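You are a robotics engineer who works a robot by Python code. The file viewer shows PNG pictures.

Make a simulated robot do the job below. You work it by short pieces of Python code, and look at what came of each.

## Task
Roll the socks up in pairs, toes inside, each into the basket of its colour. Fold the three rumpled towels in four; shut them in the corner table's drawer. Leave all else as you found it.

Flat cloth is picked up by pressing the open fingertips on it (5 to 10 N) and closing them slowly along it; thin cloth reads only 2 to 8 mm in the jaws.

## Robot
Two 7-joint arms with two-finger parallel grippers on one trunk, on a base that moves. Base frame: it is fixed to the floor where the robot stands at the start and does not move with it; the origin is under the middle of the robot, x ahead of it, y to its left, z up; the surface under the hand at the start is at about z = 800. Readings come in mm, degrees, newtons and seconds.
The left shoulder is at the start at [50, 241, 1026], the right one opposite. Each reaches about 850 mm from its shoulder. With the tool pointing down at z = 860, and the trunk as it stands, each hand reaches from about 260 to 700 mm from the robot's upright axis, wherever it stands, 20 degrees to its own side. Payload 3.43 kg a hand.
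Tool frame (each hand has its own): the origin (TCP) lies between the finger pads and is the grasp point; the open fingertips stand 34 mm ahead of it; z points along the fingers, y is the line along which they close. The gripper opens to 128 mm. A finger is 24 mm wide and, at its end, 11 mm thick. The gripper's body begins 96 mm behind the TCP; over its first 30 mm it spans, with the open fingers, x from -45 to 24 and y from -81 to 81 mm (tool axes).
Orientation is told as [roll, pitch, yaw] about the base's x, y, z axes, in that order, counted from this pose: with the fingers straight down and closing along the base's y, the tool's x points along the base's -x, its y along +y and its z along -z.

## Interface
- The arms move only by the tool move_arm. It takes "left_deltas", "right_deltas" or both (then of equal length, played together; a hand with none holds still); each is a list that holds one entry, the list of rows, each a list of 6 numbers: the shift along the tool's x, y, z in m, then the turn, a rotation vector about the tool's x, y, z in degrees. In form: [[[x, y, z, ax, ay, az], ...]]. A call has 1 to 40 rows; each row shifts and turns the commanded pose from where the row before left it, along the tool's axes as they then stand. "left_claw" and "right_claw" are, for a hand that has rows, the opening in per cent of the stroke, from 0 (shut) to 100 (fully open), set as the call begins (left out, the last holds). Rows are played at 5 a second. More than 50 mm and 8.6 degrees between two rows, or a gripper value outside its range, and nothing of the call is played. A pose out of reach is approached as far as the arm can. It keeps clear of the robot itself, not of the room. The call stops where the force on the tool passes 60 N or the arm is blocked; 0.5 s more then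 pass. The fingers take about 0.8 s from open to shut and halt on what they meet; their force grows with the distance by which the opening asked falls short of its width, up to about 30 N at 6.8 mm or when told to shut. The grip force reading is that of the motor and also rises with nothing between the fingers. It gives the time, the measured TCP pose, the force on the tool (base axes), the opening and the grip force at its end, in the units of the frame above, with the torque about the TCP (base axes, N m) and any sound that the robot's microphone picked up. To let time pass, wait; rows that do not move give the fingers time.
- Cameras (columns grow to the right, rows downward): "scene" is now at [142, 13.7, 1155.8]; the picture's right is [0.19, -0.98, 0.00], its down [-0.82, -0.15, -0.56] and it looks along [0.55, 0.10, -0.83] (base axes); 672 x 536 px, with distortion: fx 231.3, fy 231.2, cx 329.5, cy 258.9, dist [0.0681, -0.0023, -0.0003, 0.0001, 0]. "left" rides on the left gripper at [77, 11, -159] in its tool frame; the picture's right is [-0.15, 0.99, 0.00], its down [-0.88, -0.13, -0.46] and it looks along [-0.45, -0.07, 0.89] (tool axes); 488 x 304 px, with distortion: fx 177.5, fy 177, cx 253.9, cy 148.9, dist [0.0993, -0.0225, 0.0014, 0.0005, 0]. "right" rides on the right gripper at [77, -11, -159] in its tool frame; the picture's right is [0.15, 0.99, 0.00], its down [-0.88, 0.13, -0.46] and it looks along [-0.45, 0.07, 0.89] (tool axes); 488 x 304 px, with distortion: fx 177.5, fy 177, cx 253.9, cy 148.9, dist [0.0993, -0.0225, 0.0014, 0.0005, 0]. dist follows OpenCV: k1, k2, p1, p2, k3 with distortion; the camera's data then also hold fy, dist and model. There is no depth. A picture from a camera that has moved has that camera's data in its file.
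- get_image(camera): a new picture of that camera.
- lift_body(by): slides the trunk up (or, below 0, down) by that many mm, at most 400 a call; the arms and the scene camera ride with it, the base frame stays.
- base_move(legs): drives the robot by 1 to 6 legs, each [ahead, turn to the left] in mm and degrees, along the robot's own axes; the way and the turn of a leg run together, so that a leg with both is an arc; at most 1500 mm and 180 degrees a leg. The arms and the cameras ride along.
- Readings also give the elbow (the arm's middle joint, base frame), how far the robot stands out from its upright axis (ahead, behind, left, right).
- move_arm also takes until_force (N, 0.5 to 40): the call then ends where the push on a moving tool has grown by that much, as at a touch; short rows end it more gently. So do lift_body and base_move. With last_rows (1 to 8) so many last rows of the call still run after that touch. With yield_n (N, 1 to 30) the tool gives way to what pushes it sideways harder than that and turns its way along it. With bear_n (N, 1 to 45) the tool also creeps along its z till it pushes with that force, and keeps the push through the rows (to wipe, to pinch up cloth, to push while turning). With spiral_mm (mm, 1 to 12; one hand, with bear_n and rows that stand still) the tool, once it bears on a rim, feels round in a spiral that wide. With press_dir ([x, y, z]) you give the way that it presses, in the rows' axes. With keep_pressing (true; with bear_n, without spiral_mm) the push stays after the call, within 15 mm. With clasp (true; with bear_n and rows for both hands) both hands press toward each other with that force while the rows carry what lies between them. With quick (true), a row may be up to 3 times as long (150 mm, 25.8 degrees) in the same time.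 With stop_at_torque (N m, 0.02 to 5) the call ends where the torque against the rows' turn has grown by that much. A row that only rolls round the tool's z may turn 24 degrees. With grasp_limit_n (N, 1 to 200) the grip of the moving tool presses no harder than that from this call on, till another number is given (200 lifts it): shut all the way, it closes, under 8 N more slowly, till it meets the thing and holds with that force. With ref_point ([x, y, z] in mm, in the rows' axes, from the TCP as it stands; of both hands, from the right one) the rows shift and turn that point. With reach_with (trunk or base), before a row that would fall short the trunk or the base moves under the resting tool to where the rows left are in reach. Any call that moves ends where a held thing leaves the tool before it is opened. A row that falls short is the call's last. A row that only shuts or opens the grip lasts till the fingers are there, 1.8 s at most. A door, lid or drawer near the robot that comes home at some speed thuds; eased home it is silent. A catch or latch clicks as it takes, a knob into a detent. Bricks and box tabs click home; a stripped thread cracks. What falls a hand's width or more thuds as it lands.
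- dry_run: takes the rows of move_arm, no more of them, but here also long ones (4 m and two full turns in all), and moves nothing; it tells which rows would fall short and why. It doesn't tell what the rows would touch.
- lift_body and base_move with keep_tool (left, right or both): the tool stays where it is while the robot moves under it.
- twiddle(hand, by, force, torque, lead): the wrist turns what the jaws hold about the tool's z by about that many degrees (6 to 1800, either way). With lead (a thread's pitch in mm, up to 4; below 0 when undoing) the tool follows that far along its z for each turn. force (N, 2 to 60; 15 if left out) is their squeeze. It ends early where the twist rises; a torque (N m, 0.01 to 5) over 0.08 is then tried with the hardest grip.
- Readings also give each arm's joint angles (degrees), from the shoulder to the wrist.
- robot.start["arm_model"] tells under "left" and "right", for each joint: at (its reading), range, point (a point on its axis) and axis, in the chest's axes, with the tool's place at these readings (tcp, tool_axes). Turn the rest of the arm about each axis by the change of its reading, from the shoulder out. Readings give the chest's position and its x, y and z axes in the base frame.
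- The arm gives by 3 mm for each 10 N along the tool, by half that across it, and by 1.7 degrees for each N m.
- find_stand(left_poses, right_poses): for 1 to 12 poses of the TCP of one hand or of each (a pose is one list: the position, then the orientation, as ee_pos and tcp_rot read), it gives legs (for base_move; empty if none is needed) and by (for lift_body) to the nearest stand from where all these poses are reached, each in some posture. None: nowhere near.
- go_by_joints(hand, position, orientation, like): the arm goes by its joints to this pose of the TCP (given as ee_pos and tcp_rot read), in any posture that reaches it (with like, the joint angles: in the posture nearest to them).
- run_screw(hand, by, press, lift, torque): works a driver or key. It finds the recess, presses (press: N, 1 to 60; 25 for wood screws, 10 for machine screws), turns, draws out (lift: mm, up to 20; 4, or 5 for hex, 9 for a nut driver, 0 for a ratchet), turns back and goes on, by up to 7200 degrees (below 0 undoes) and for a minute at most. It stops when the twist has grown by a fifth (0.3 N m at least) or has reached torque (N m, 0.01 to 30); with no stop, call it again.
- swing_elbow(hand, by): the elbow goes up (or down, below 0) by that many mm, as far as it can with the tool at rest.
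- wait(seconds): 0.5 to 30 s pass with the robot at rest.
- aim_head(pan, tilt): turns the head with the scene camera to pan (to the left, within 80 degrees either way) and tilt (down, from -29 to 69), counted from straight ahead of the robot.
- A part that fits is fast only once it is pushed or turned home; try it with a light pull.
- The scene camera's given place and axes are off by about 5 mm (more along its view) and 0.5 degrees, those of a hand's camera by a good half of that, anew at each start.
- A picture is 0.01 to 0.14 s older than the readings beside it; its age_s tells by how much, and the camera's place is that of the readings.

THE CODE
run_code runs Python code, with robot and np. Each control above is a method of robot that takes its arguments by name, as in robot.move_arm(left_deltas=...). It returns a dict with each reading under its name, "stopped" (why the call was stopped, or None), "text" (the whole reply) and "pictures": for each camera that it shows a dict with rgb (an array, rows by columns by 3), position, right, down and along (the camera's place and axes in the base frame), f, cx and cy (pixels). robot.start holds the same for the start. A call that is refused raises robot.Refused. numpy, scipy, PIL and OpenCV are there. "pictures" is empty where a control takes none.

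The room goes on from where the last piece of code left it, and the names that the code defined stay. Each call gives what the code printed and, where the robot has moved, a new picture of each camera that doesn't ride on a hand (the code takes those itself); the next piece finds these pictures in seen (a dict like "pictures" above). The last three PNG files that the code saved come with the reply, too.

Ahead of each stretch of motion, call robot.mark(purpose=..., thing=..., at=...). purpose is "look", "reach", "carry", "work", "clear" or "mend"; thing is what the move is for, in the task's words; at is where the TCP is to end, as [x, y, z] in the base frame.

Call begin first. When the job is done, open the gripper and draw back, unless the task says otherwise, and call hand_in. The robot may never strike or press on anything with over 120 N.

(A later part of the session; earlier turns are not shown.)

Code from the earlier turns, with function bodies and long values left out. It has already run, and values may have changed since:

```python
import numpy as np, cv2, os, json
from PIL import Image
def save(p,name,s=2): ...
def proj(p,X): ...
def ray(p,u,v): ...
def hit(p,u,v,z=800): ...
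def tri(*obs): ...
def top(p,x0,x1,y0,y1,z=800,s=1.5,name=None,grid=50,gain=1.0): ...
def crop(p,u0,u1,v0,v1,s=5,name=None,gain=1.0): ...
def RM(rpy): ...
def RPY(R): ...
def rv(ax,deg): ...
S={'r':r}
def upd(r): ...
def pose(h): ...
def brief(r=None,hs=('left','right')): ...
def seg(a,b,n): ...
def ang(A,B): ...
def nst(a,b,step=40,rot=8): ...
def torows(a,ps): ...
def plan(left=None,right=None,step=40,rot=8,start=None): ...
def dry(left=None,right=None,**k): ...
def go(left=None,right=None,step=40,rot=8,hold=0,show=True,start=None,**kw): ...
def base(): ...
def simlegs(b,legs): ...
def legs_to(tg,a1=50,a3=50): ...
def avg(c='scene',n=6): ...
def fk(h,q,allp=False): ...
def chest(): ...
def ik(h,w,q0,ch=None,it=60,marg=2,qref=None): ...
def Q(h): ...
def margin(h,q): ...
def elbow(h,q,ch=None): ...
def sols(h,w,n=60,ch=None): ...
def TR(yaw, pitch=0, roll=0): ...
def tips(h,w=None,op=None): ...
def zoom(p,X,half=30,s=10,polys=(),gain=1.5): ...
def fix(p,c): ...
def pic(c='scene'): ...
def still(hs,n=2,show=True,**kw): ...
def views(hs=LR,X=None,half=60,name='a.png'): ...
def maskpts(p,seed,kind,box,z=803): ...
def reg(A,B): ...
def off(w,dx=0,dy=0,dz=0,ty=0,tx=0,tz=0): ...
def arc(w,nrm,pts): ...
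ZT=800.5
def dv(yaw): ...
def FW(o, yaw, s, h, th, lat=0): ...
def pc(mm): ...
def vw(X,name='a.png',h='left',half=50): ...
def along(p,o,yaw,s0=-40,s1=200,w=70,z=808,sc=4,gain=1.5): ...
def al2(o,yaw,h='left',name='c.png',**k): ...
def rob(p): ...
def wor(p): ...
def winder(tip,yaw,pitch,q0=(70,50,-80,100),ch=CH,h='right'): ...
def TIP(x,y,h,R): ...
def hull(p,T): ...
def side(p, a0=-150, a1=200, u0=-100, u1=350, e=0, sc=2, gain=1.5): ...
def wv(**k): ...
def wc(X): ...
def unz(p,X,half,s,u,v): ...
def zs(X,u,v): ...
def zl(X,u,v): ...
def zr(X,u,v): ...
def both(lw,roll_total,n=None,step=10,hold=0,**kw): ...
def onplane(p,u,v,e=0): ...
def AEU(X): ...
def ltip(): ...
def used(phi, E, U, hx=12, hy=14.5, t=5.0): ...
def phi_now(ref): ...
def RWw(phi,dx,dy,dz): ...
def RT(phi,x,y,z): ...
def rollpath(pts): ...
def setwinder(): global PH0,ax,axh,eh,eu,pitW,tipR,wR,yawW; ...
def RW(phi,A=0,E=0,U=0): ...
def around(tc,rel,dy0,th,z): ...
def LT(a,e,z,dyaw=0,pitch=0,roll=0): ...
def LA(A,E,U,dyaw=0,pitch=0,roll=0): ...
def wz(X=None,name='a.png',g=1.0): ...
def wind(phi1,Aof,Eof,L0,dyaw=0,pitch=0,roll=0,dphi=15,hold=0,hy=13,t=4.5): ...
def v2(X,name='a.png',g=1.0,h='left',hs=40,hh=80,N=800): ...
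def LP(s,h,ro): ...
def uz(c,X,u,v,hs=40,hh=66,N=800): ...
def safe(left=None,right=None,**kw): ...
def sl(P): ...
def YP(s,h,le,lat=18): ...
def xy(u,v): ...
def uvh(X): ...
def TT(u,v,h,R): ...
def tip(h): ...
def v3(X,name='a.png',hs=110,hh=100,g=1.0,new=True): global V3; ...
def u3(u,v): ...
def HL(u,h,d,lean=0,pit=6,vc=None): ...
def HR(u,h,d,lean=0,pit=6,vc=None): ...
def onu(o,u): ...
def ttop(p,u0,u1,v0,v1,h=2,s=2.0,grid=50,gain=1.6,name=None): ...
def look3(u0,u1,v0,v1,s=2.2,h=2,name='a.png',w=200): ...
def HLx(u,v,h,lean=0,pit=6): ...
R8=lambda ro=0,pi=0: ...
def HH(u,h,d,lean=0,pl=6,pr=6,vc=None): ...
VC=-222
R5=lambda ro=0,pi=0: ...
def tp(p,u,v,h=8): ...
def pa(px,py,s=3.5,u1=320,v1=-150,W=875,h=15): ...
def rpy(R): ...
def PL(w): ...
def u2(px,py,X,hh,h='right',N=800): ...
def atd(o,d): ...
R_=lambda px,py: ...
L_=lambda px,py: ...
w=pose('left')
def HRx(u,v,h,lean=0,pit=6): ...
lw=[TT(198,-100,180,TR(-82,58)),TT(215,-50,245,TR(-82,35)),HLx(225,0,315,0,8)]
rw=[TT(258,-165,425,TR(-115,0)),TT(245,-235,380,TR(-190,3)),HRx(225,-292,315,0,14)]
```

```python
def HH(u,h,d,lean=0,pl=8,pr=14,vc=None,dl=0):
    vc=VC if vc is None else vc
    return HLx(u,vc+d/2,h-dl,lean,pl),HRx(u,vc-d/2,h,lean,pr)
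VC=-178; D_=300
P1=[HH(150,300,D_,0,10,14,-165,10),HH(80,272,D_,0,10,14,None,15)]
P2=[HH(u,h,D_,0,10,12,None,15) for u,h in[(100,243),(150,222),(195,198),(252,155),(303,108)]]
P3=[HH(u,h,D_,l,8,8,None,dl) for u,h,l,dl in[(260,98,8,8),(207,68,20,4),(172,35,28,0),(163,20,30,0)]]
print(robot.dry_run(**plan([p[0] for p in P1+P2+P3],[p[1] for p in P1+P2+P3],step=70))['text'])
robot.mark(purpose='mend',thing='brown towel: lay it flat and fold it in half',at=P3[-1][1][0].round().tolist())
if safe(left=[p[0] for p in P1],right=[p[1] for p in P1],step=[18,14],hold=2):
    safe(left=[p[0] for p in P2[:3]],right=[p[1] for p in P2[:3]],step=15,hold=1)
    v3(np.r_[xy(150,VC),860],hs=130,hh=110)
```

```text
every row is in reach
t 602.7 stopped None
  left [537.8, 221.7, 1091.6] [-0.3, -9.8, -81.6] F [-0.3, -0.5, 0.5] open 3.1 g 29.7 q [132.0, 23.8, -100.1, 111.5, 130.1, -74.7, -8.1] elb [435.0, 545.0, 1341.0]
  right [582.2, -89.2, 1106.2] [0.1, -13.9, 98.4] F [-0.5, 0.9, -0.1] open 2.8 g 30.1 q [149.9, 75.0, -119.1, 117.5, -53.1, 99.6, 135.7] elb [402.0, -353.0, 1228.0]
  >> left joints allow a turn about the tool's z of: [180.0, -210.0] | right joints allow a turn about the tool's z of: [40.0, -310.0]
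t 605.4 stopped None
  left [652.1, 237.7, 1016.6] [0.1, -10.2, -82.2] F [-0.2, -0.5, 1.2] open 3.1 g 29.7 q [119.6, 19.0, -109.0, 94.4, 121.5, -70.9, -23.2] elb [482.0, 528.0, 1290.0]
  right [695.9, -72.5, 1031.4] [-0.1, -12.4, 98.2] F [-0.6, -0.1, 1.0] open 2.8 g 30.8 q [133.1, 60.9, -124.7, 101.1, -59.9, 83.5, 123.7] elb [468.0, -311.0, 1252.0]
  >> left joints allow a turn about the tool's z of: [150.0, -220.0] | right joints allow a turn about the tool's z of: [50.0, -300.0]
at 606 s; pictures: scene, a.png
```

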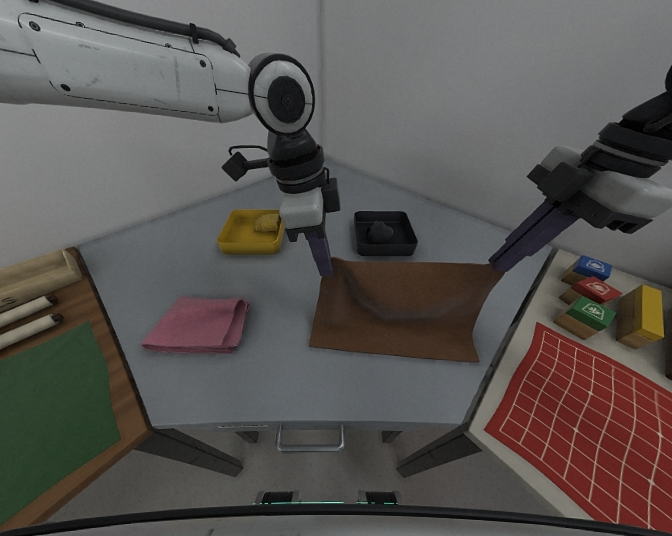

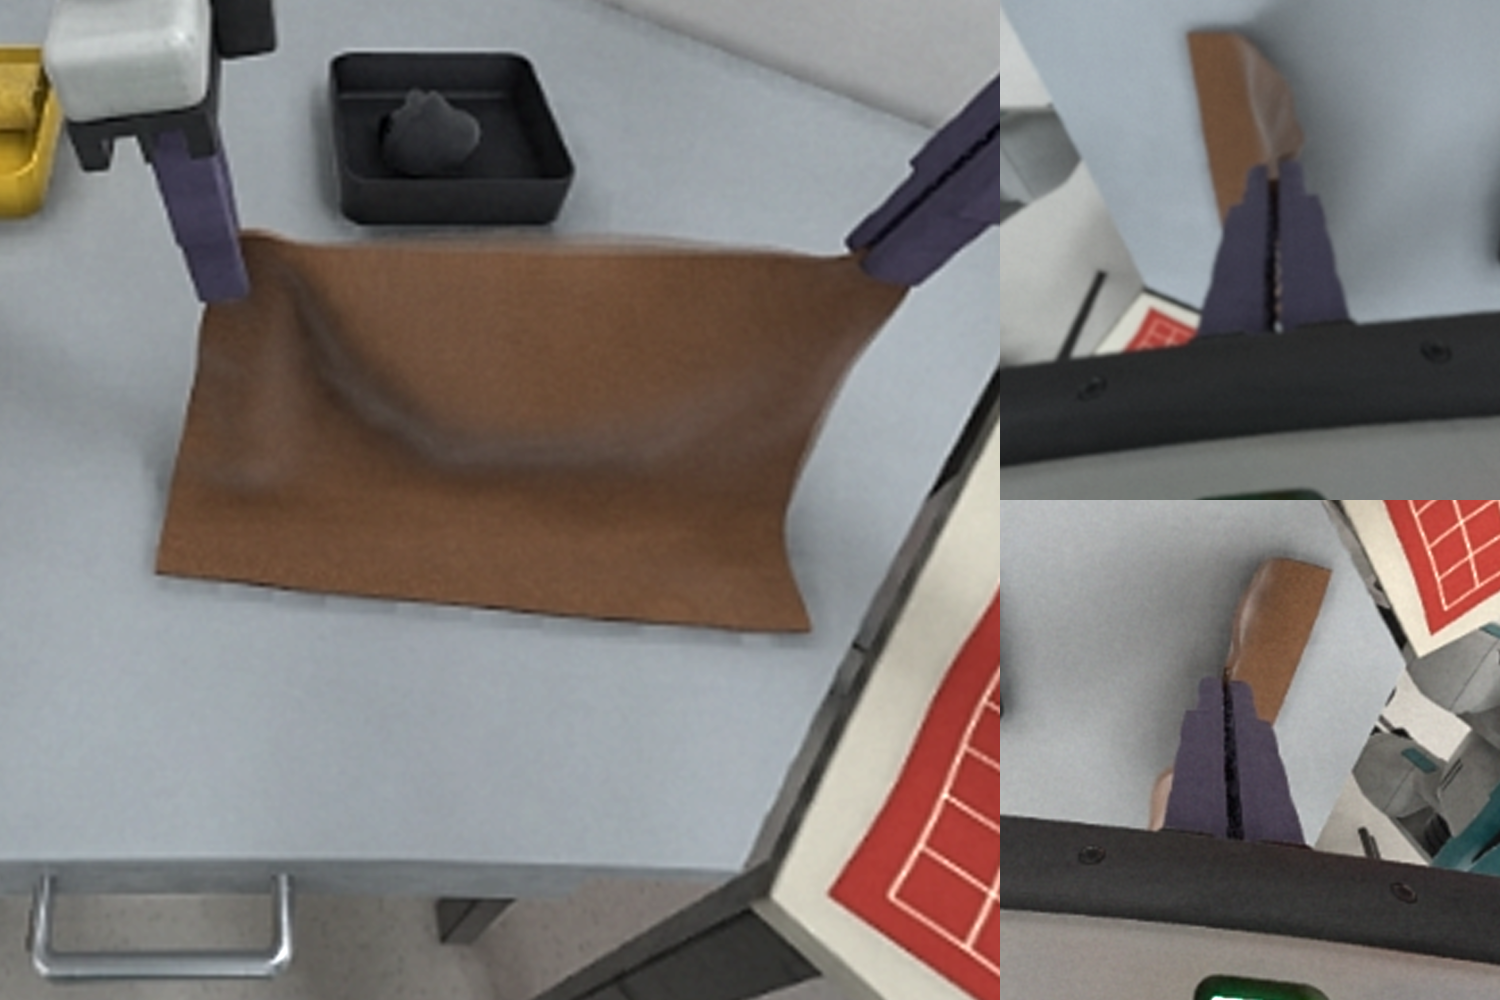

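```python
P2b=[HH(u,h,D_,0,10,12,None,15) for u,h in[(250,157),(297,112)]]
safe(left=[p[0] for p in P2b],right=[p[1] for p in P2b],step=15,hold=1)
look3(70,340,-400,40,s=2.4)
```

```text
t 609.8 stopped None
  left [750.8, 252.0, 931.3] [0.5, -10.2, -81.9] F [0.2, -0.8, 1.7] open 3.1 g 30.1 q [104.8, 11.0, -111.9, 70.0, 116.6, -69.4, -37.9] elb [524.0, 491.0, 1220.0]
  right [795.9, -57.2, 945.7] [0.0, -11.9, 98.0] F [-0.2, 0.8, 0.7] open 2.8 g 30.5 q [113.6, 46.2, -123.5, 77.2, -59.1, 73.9, 112.0] elb [544.0, -249.0, 1229.0]
  >> left joints allow a turn about the tool's z of: [130.0, -230.0] | right joints allow a turn about the tool's z of: [70.0, -290.0]
at 610 s; pictures: scene, a.png
```

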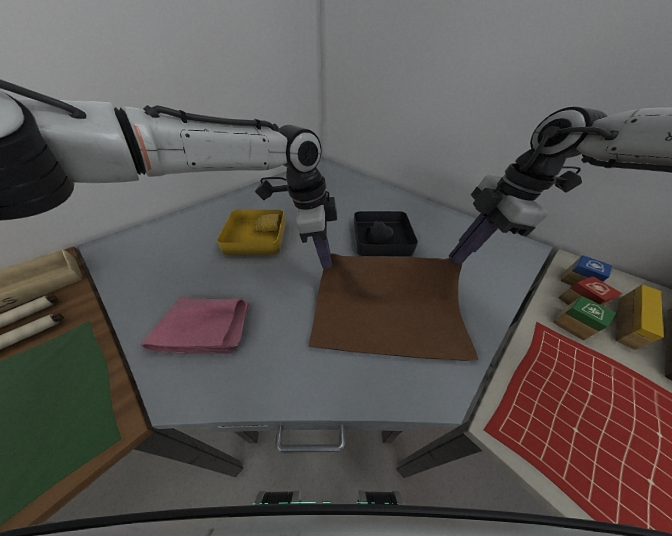

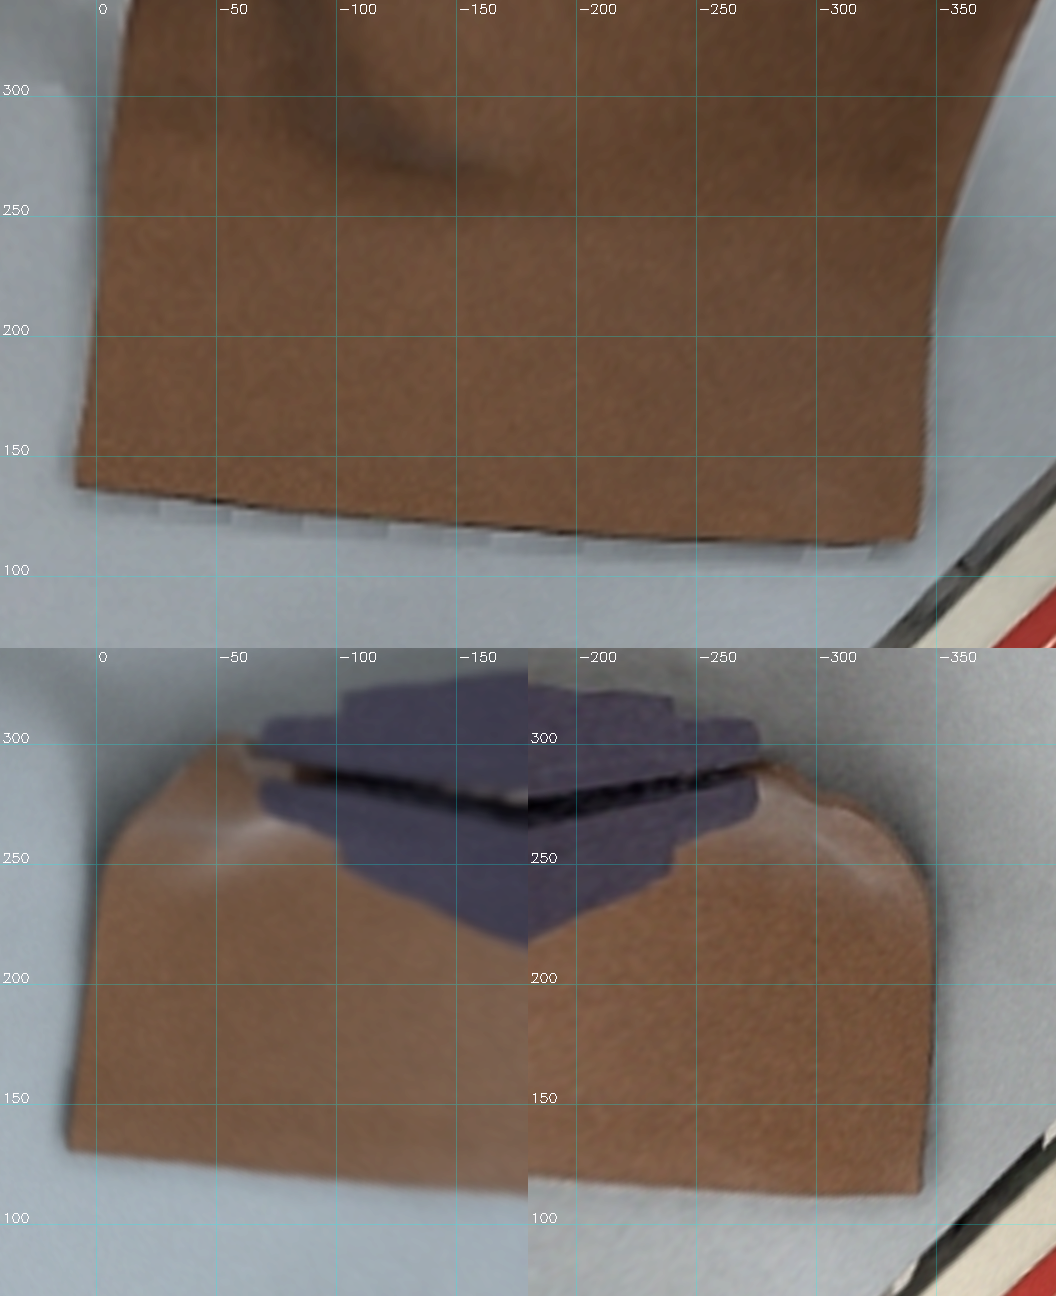

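```python
lw=[HLx(262,-18,92,8,10),HLx(205,-9,66,20,10)]
rw=[HRx(250,-331,102,8,12),HRx(185,-329,72,20,12)]
safe(left=lw,right=rw,step=16,hold=1)
v3(np.r_[xy(180,-170),830],hs=120,hh=110)
```

```text
t 612.3 stopped None
  left [647.2, 256.5, 899.1] [19.3, -10.0, -81.4] F [-0.9, -1.5, 1.9] open 3.1 g 29.9 q [119.2, 17.2, -126.5, 116.6, 81.0, -46.7, 13.3] elb [488.0, 522.0, 1284.0]
  right [674.8, -76.0, 903.7] [-19.6, -11.8, 98.3] F [1.2, 1.3, 0.9] open 2.8 g 29.9 q [117.6, 80.3, -125.3, 127.1, -98.3, 59.1, 140.0] elb [412.0, -360.0, 1169.0]
  >> left joints allow a turn about the tool's z of: [180.0, -160.0] | right joints allow a turn about the tool's z of: [30.0, -310.0]
at 612 s; pictures: scene, a.png
```

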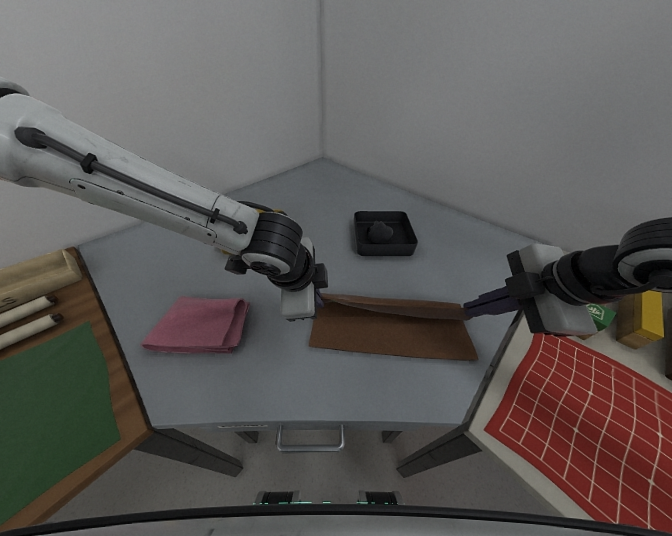

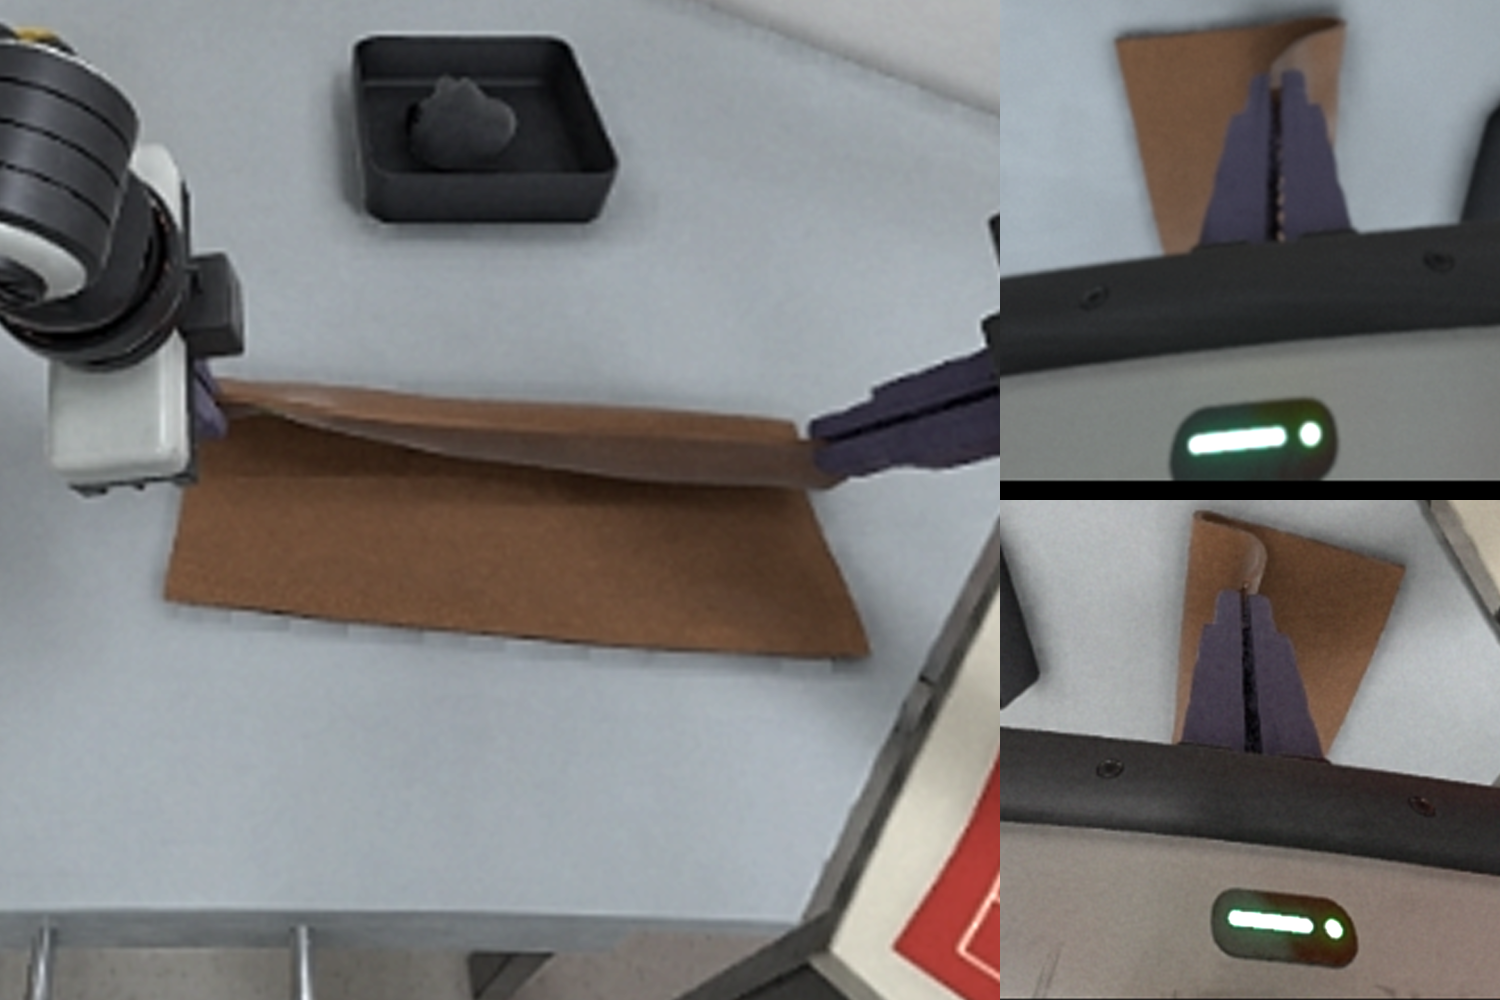

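```python
lw=[HLx(168,-4,44,27,8),HLx(154,-3,22,30,6)]
rw=[HRx(143,-329,48,24,12),HRx(127,-329,22,24,14)]
safe(left=lw,right=rw,step=[15,10],hold=1)
look3(70,300,-400,40,s=2.4,h=6)
```

```text
t 614.7 stopped None
  left [590.8, 252.1, 851.9] [30.2, -6.0, -82.0] F [-2.2, -1.0, 1.6] open 2.8 g 30.1 q [112.8, 7.4, -130.0, 129.6, 51.4, -61.4, 47.3] elb [517.0, 474.0, 1258.0]
  right [615.3, -84.4, 852.2] [-24.3, -14.0, 98.2] F [-1.8, 1.6, 1.9] open 2.8 g 30.3 q [109.6, 94.4, -131.2, 138.6, -118.5, 51.0, 144.8] elb [344.0, -377.0, 1134.0]
  >> left joints allow a turn about the tool's z of: [80.0, -220.0] | right joints allow a turn about the tool's z of: [20.0, -310.0]
at 615 s; pictures: scene, a.png
```

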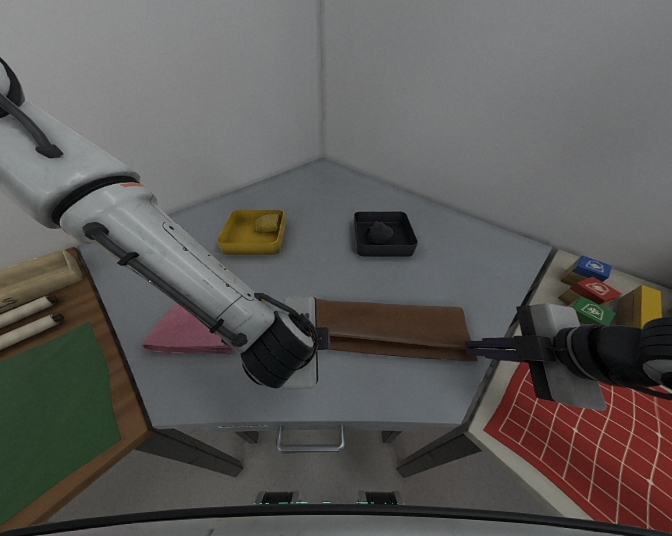

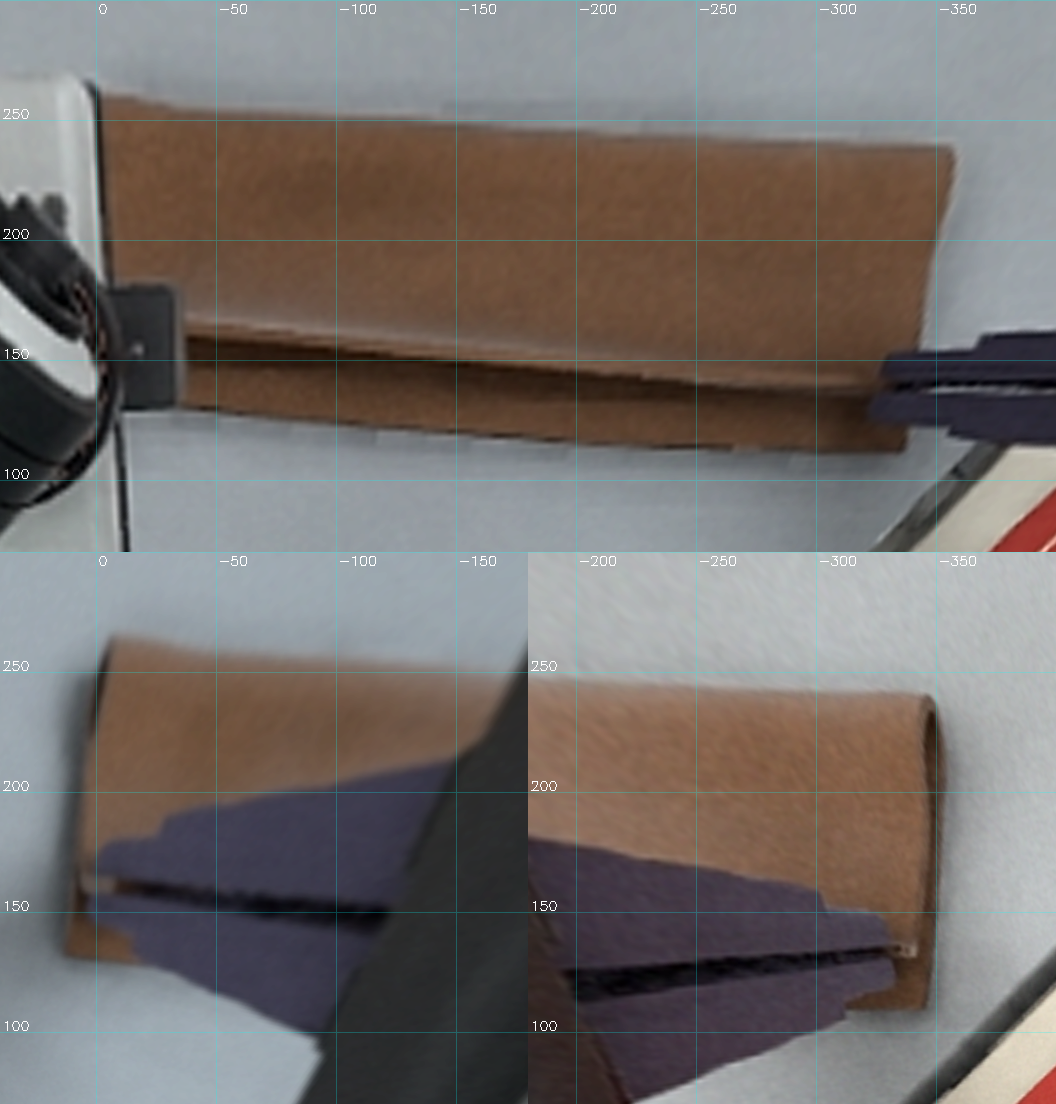

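```python
robot.mark(purpose='clear',thing='brown towel, folded in half',at=HRx(150,-375,80,8)[0].round().tolist())
go(left=[HLx(153,-3,22,30,6)],right=[HRx(126,-329,22,24,14)],left_claw=pc(26),right_claw=pc(26),grasp_limit_n=200,hold=2,show=False)
safe(left=[HLx(149,17,22,30,5),HLx(144,40,28,28,4),HLx(160,75,100,10,4)],right=[HRx(123,-349,22,24,12),HRx(120,-370,28,22,10),HRx(150,-375,85,8,4)],step=[9,12,22])
look3(70,300,-400,40,s=2.4,h=6)
```

```text
t 618.0 stopped None
  left [596.8, 330.0, 934.5] [9.7, -3.8, -81.4] F [-1.1, 0.0, 0.8] open 26.0 g 0.1 q [124.1, 31.6, -123.8, 122.2, 98.6, -58.7, -7.0] elb [441.0, 588.0, 1292.0]
  right [652.8, -120.4, 918.9] [-7.7, -4.2, 98.3] F [-0.3, -0.3, 0.0] open 25.7 g 0.0 q [111.9, 79.9, -113.0, 122.4, -89.6, 78.3, 132.3] elb [416.0, -358.0, 1168.0]
  >> left joints allow a turn about the tool's z of: [160.0, -190.0] | right joints allow a turn about the tool's z of: [40.0, -300.0]
at 618 s; pictures: scene, a.png
```

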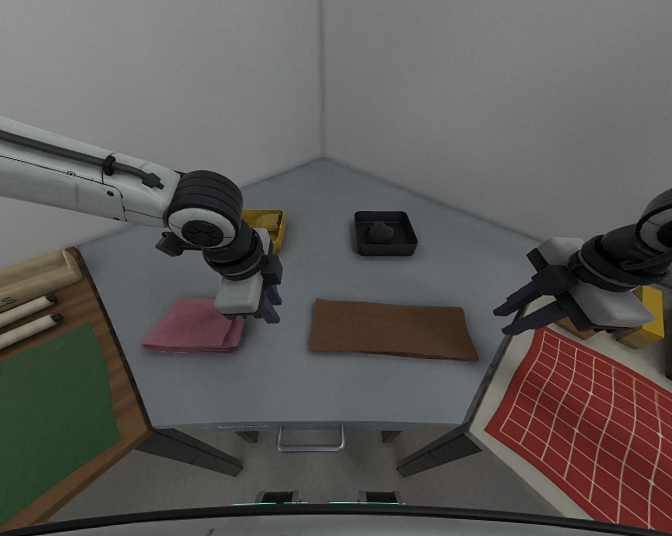

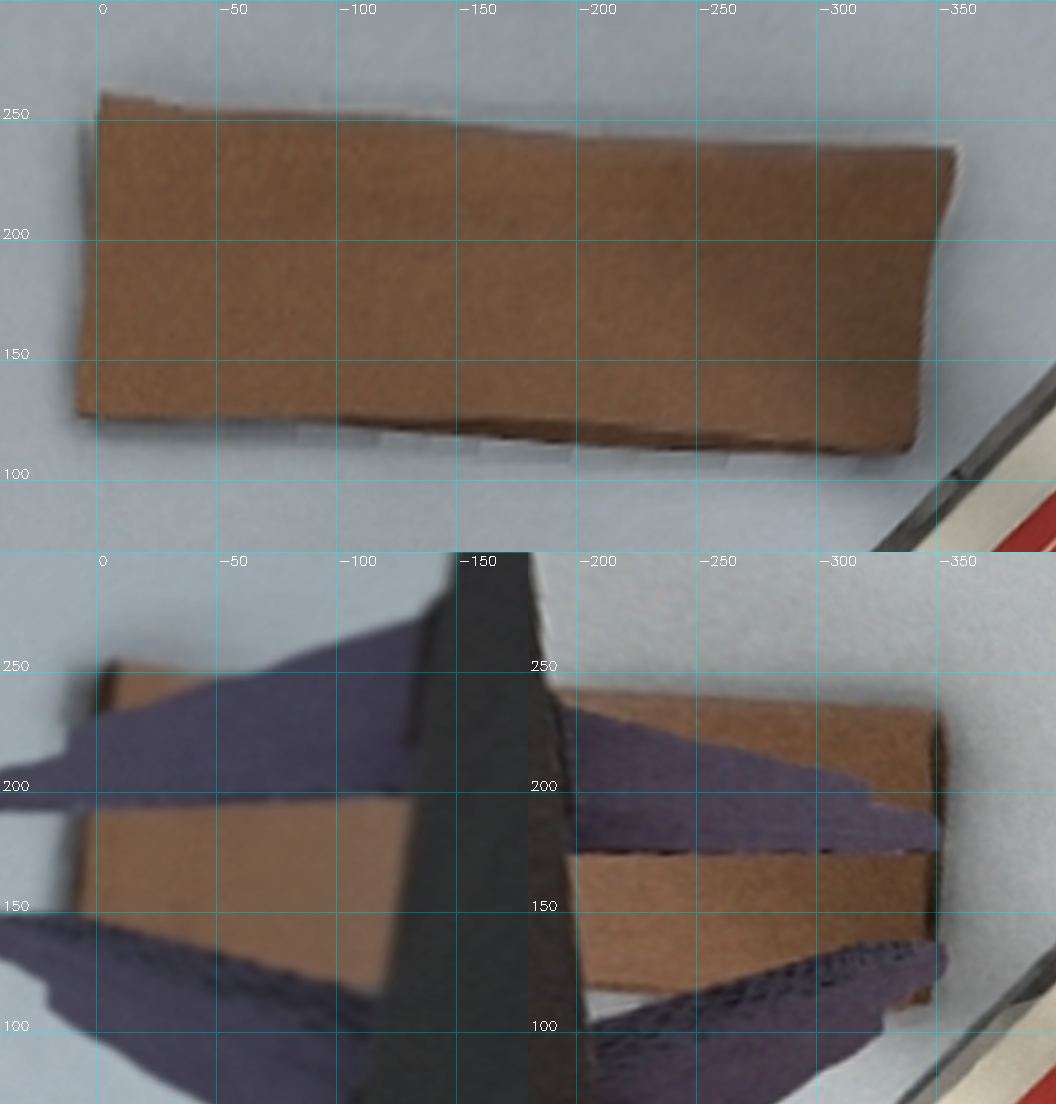

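```python
R6=lambda ro=0,pi=0: TR(-176.5,pi,ro)     # ro>0: tips to the right, outer (left) finger lower
lw=[TT(150,160,150,TR(-70,0,0)),TT(120,225,190,TR(-50,0,0)),TT(110,235,200,TR(-45,0,0))]
rw=[TT(175,-180,90,TR(-215,0,0)),TT(184,-30,50,R6(4)),TT(184,-14,22,R6(6))]
robot.mark(purpose='mend',thing='brown towel, left end',at=TT(184,-14,4,R6(6))[0].round().tolist())
safe(left=lw,right=rw,step=[35,30,12],rot=8.5,right_claw=pc(46),grasp_limit_n=26)
S['right']=avg('right',3)
Image.fromarray(np.hstack([ttop(S['right'],100,280,-100,60,6,4,grid=25,gain=1.5),zoom(S['right'],tip('right'),60,6)])).save('a.png')
```

```text
t 621.4 stopped None
  left [530.2, 480.5, 1033.8] [0.0, 0.0, -45.1] F [0.7, -0.8, 0.7] open 26.0 g 0.0 q [138.9, 61.2, -121.7, 122.4, 115.0, -89.4, 1.1] elb [310.0, 685.0, 1264.0]
  right [639.8, 248.2, 855.4] [5.9, -0.3, -176.5] F [0.1, -0.5, 0.1] open 45.6 g 0.0 q [95.0, 1.8, -106.7, 83.0, -83.0, 80.2, 84.2] elb [608.0, -16.0, 1169.0]
  >> left joints allow a turn about the tool's z of: [170.0, -170.0] | right joints allow a turn about the tool's z of: [90.0, -250.0]
at 621 s; pictures: scene, a.png
```

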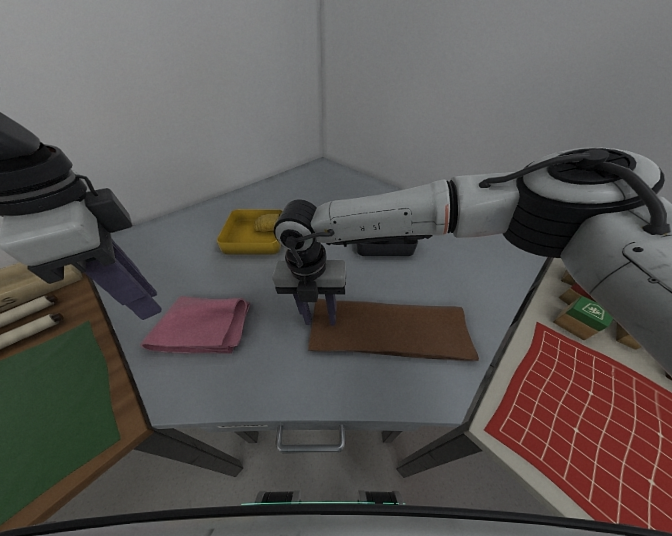

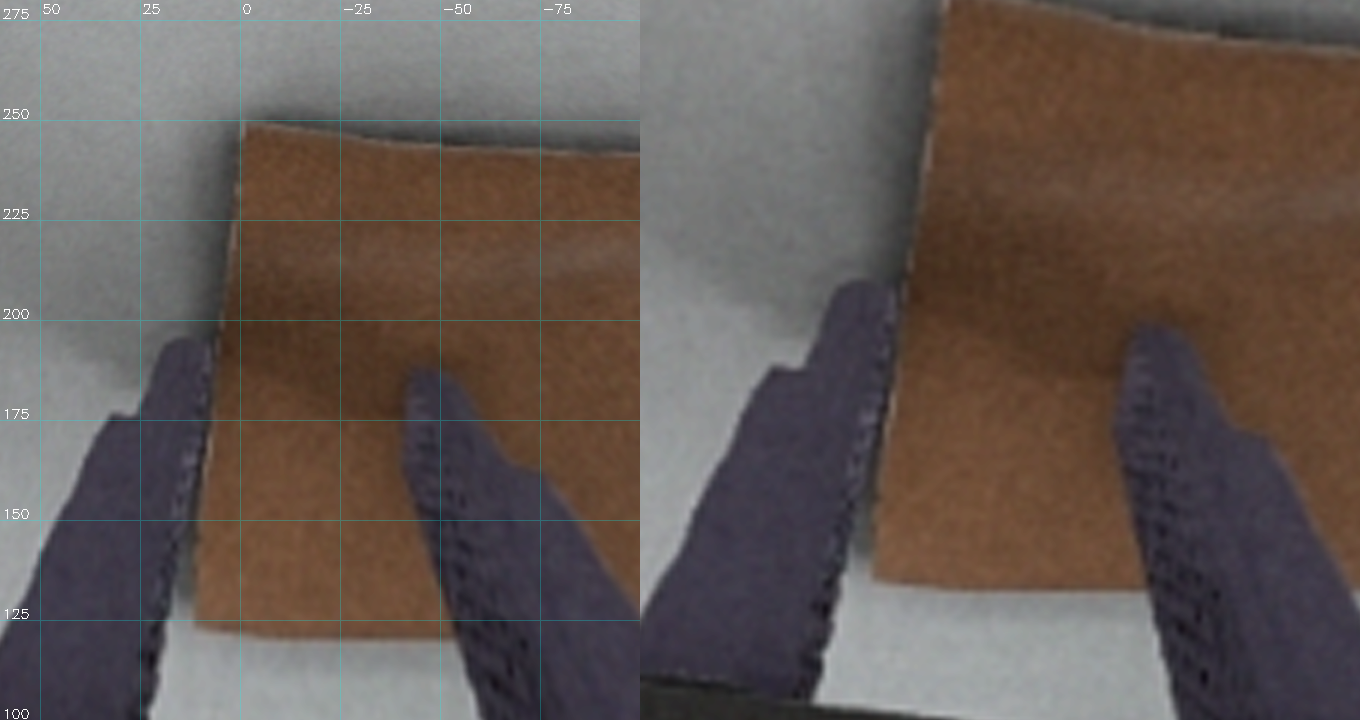

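```python
brief(); print(uvh(tip('right')))
go(right=[TT(184,-11,7,R6(6))],step=9,show=False)
still(['right'],4,bear_n=8)
print(uvh(tip('right')))
v2(tip('right'),h='right',hs=30,hh=55)
```

```text
t 621.4 stopped None
  left [530.2, 480.5, 1033.8] [0.0, 0.0, -45.1] F [0.7, -0.8, 0.7] open 26.0 g 0.0 q [138.9, 61.2, -121.7, 122.4, 115.0, -89.4, 1.1] elb [310.0, 685.0, 1264.0]
  right [639.8, 248.2, 855.4] [5.9, -0.3, -176.5] F [0.1, -0.5, 0.1] open 45.6 g 0.0 q [95.0, 1.8, -106.7, 83.0, -83.0, 80.2, 84.2] elb [608.0, -16.0, 1169.0]
  >> left joints allow a turn about the tool's z of: [170.0, -170.0] | right joints allow a turn about the tool's z of: [90.0, -250.0]
[184.8 -13.8  21.1]
t 623.1 stopped None
  right [639.1, 250.5, 837.4] [6.3, 0.3, -176.5] F [-0.2, -0.7, 7.8] open 45.9 g 0.4 q [93.3, 0.6, -108.2, 81.9, -84.8, 78.9, 84.9] elb [608.0, -10.0, 1160.0]
  >> right joints allow a turn about the tool's z of: [90.0, -250.0]
[184.7 -11.7   3.1]
at 623 s; pictures: scene, a.png
```

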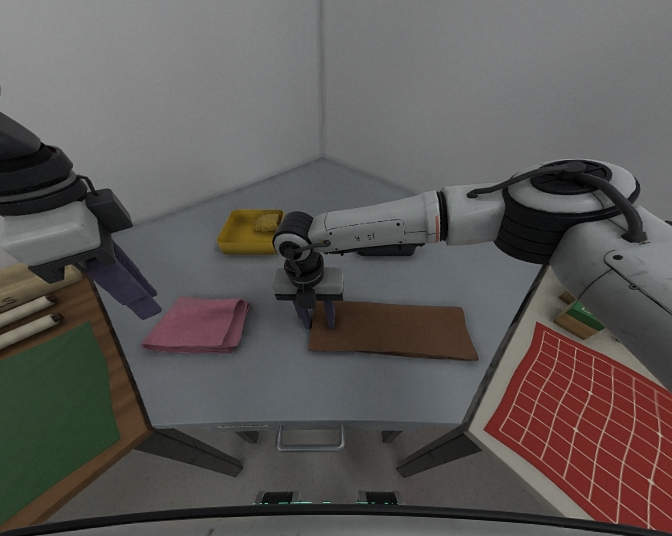

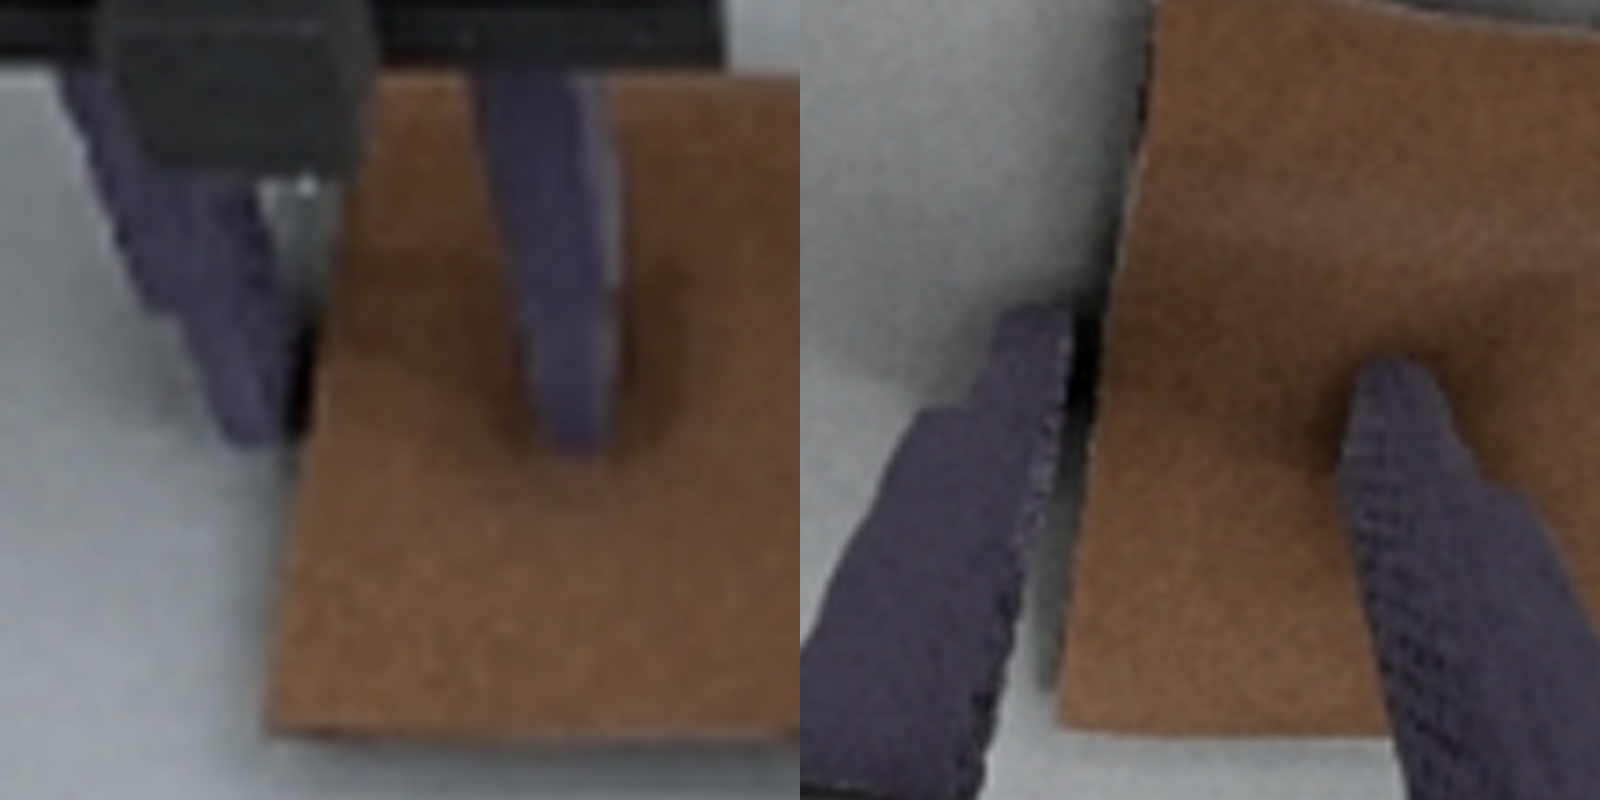

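```python
t0=uvh(tip('right'))
go(right=[TT(t0[0]-0.8,t0[1]-12,2.4,R6(9.5))],step=2.05,right_claw=0,hold=4)
print(uvh(tip('right')))
v2(tip('right'),h='right',hs=30,hh=55)
```

```text
t 625.2 stopped None
  right [640.4, 239.4, 837.7] [9.9, 0.2, -176.8] F [-0.8, -1.9, 8.9] open 11.8 g 22.8 q [93.7, -0.3, -109.1, 80.8, -84.1, 81.7, 84.8] elb [606.0, -4.0, 1161.0]
  >> right joints allow a turn about the tool's z of: [90.0, -250.0]
[184.2 -25.    3.7]
at 625 s; pictures: scene, a.png
```

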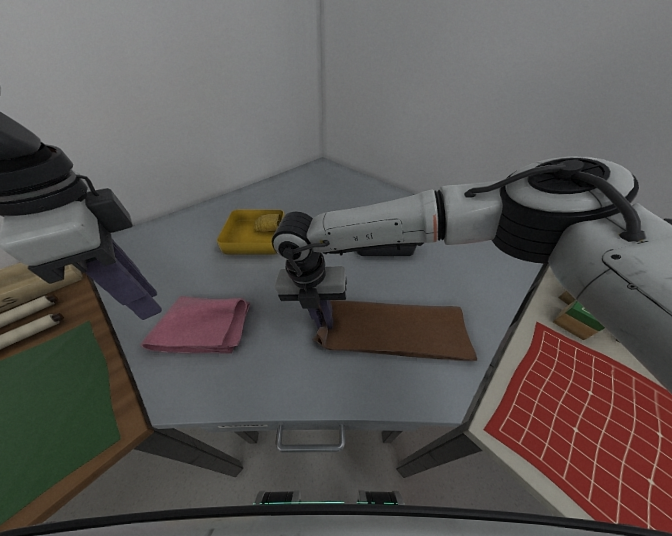

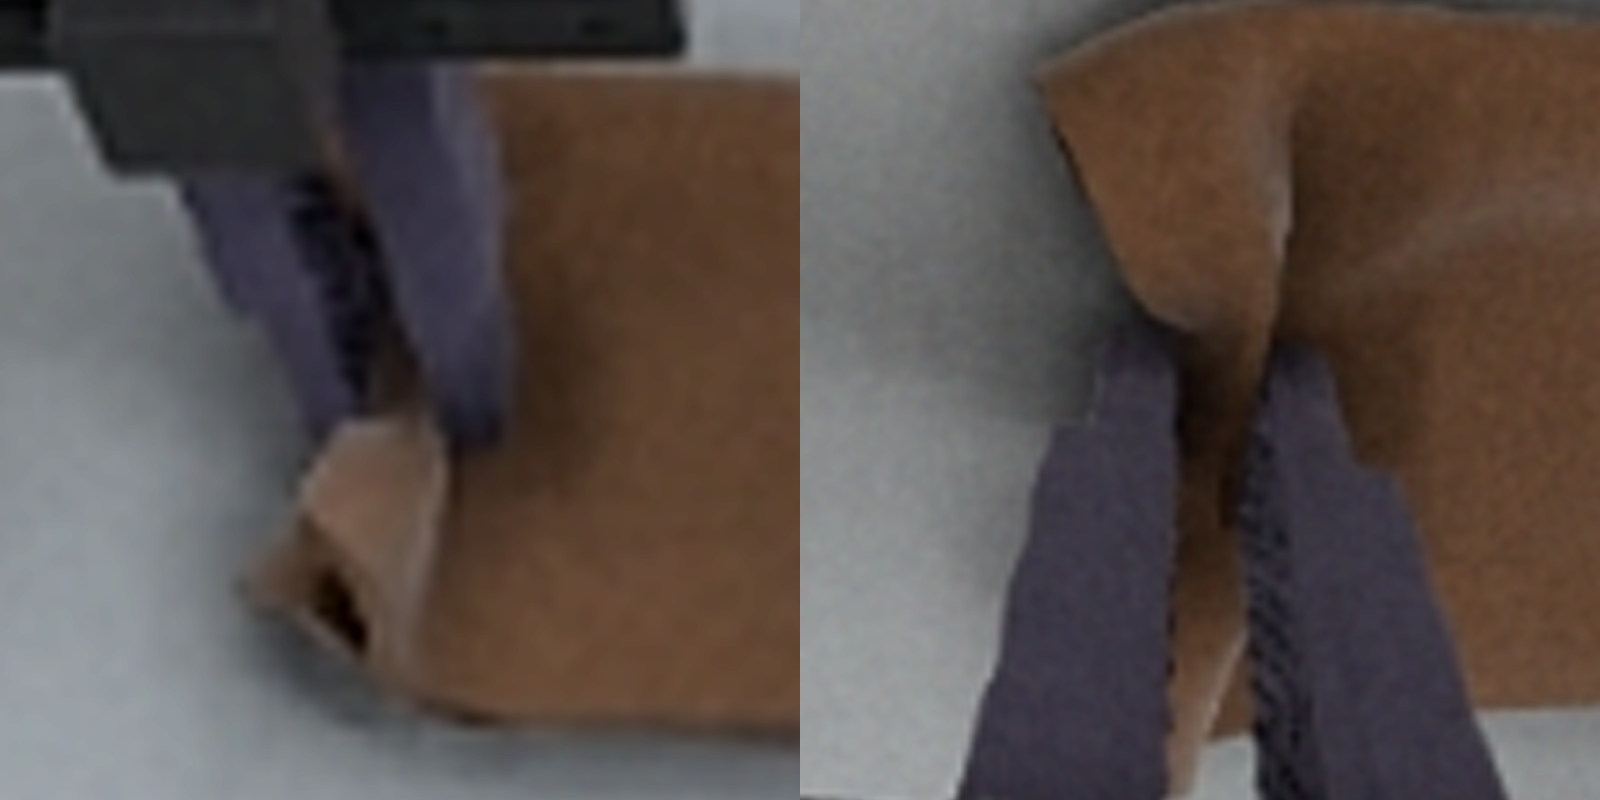

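```python
rw=[TT(184,-32,32,R6(8)),TT(183,-70,85,R6(0)),TT(181,-135,118,R6(-13)),TT(178,-200,116,R6(-28)),TT(175,-260,84,R6(-42))]
re_=[TT(173,-296,48,R6(-52)),TT(172,-306,31,R6(-54))]
print(robot.dry_run(**plan(right=rw+re_,step=60,rot=12))['text'])
robot.mark(purpose='mend',thing='brown towel: second fold',at=re_[-1][0].round().tolist())
safe(right=rw,step=[12,18,20,20,18],rot=6,hold=1)
v2([*xy(175,-250),ZT+40],h='right',hs=70,hh=90)
Image.fromarray(np.hstack([ttop(S['scene'],70,300,-400,-120,6,3),ttop(S['right'],70,300,-400,-120,6,3,gain=1.5)])).save('b.png')
```

```text
every row is in reach
t 629.7 stopped None
  right [667.7, -22.8, 903.6] [-42.2, -0.3, -176.3] F [-1.9, 2.6, 1.3] open 10.8 g 20.6 q [82.4, 76.4, -94.3, 106.2, -55.0, 59.1, 20.2] elb [437.0, -350.0, 1135.0]
  >> right joints allow a turn about the tool's z of: [150.0, -190.0]
at 630 s; pictures: scene, a.png, b.png
```

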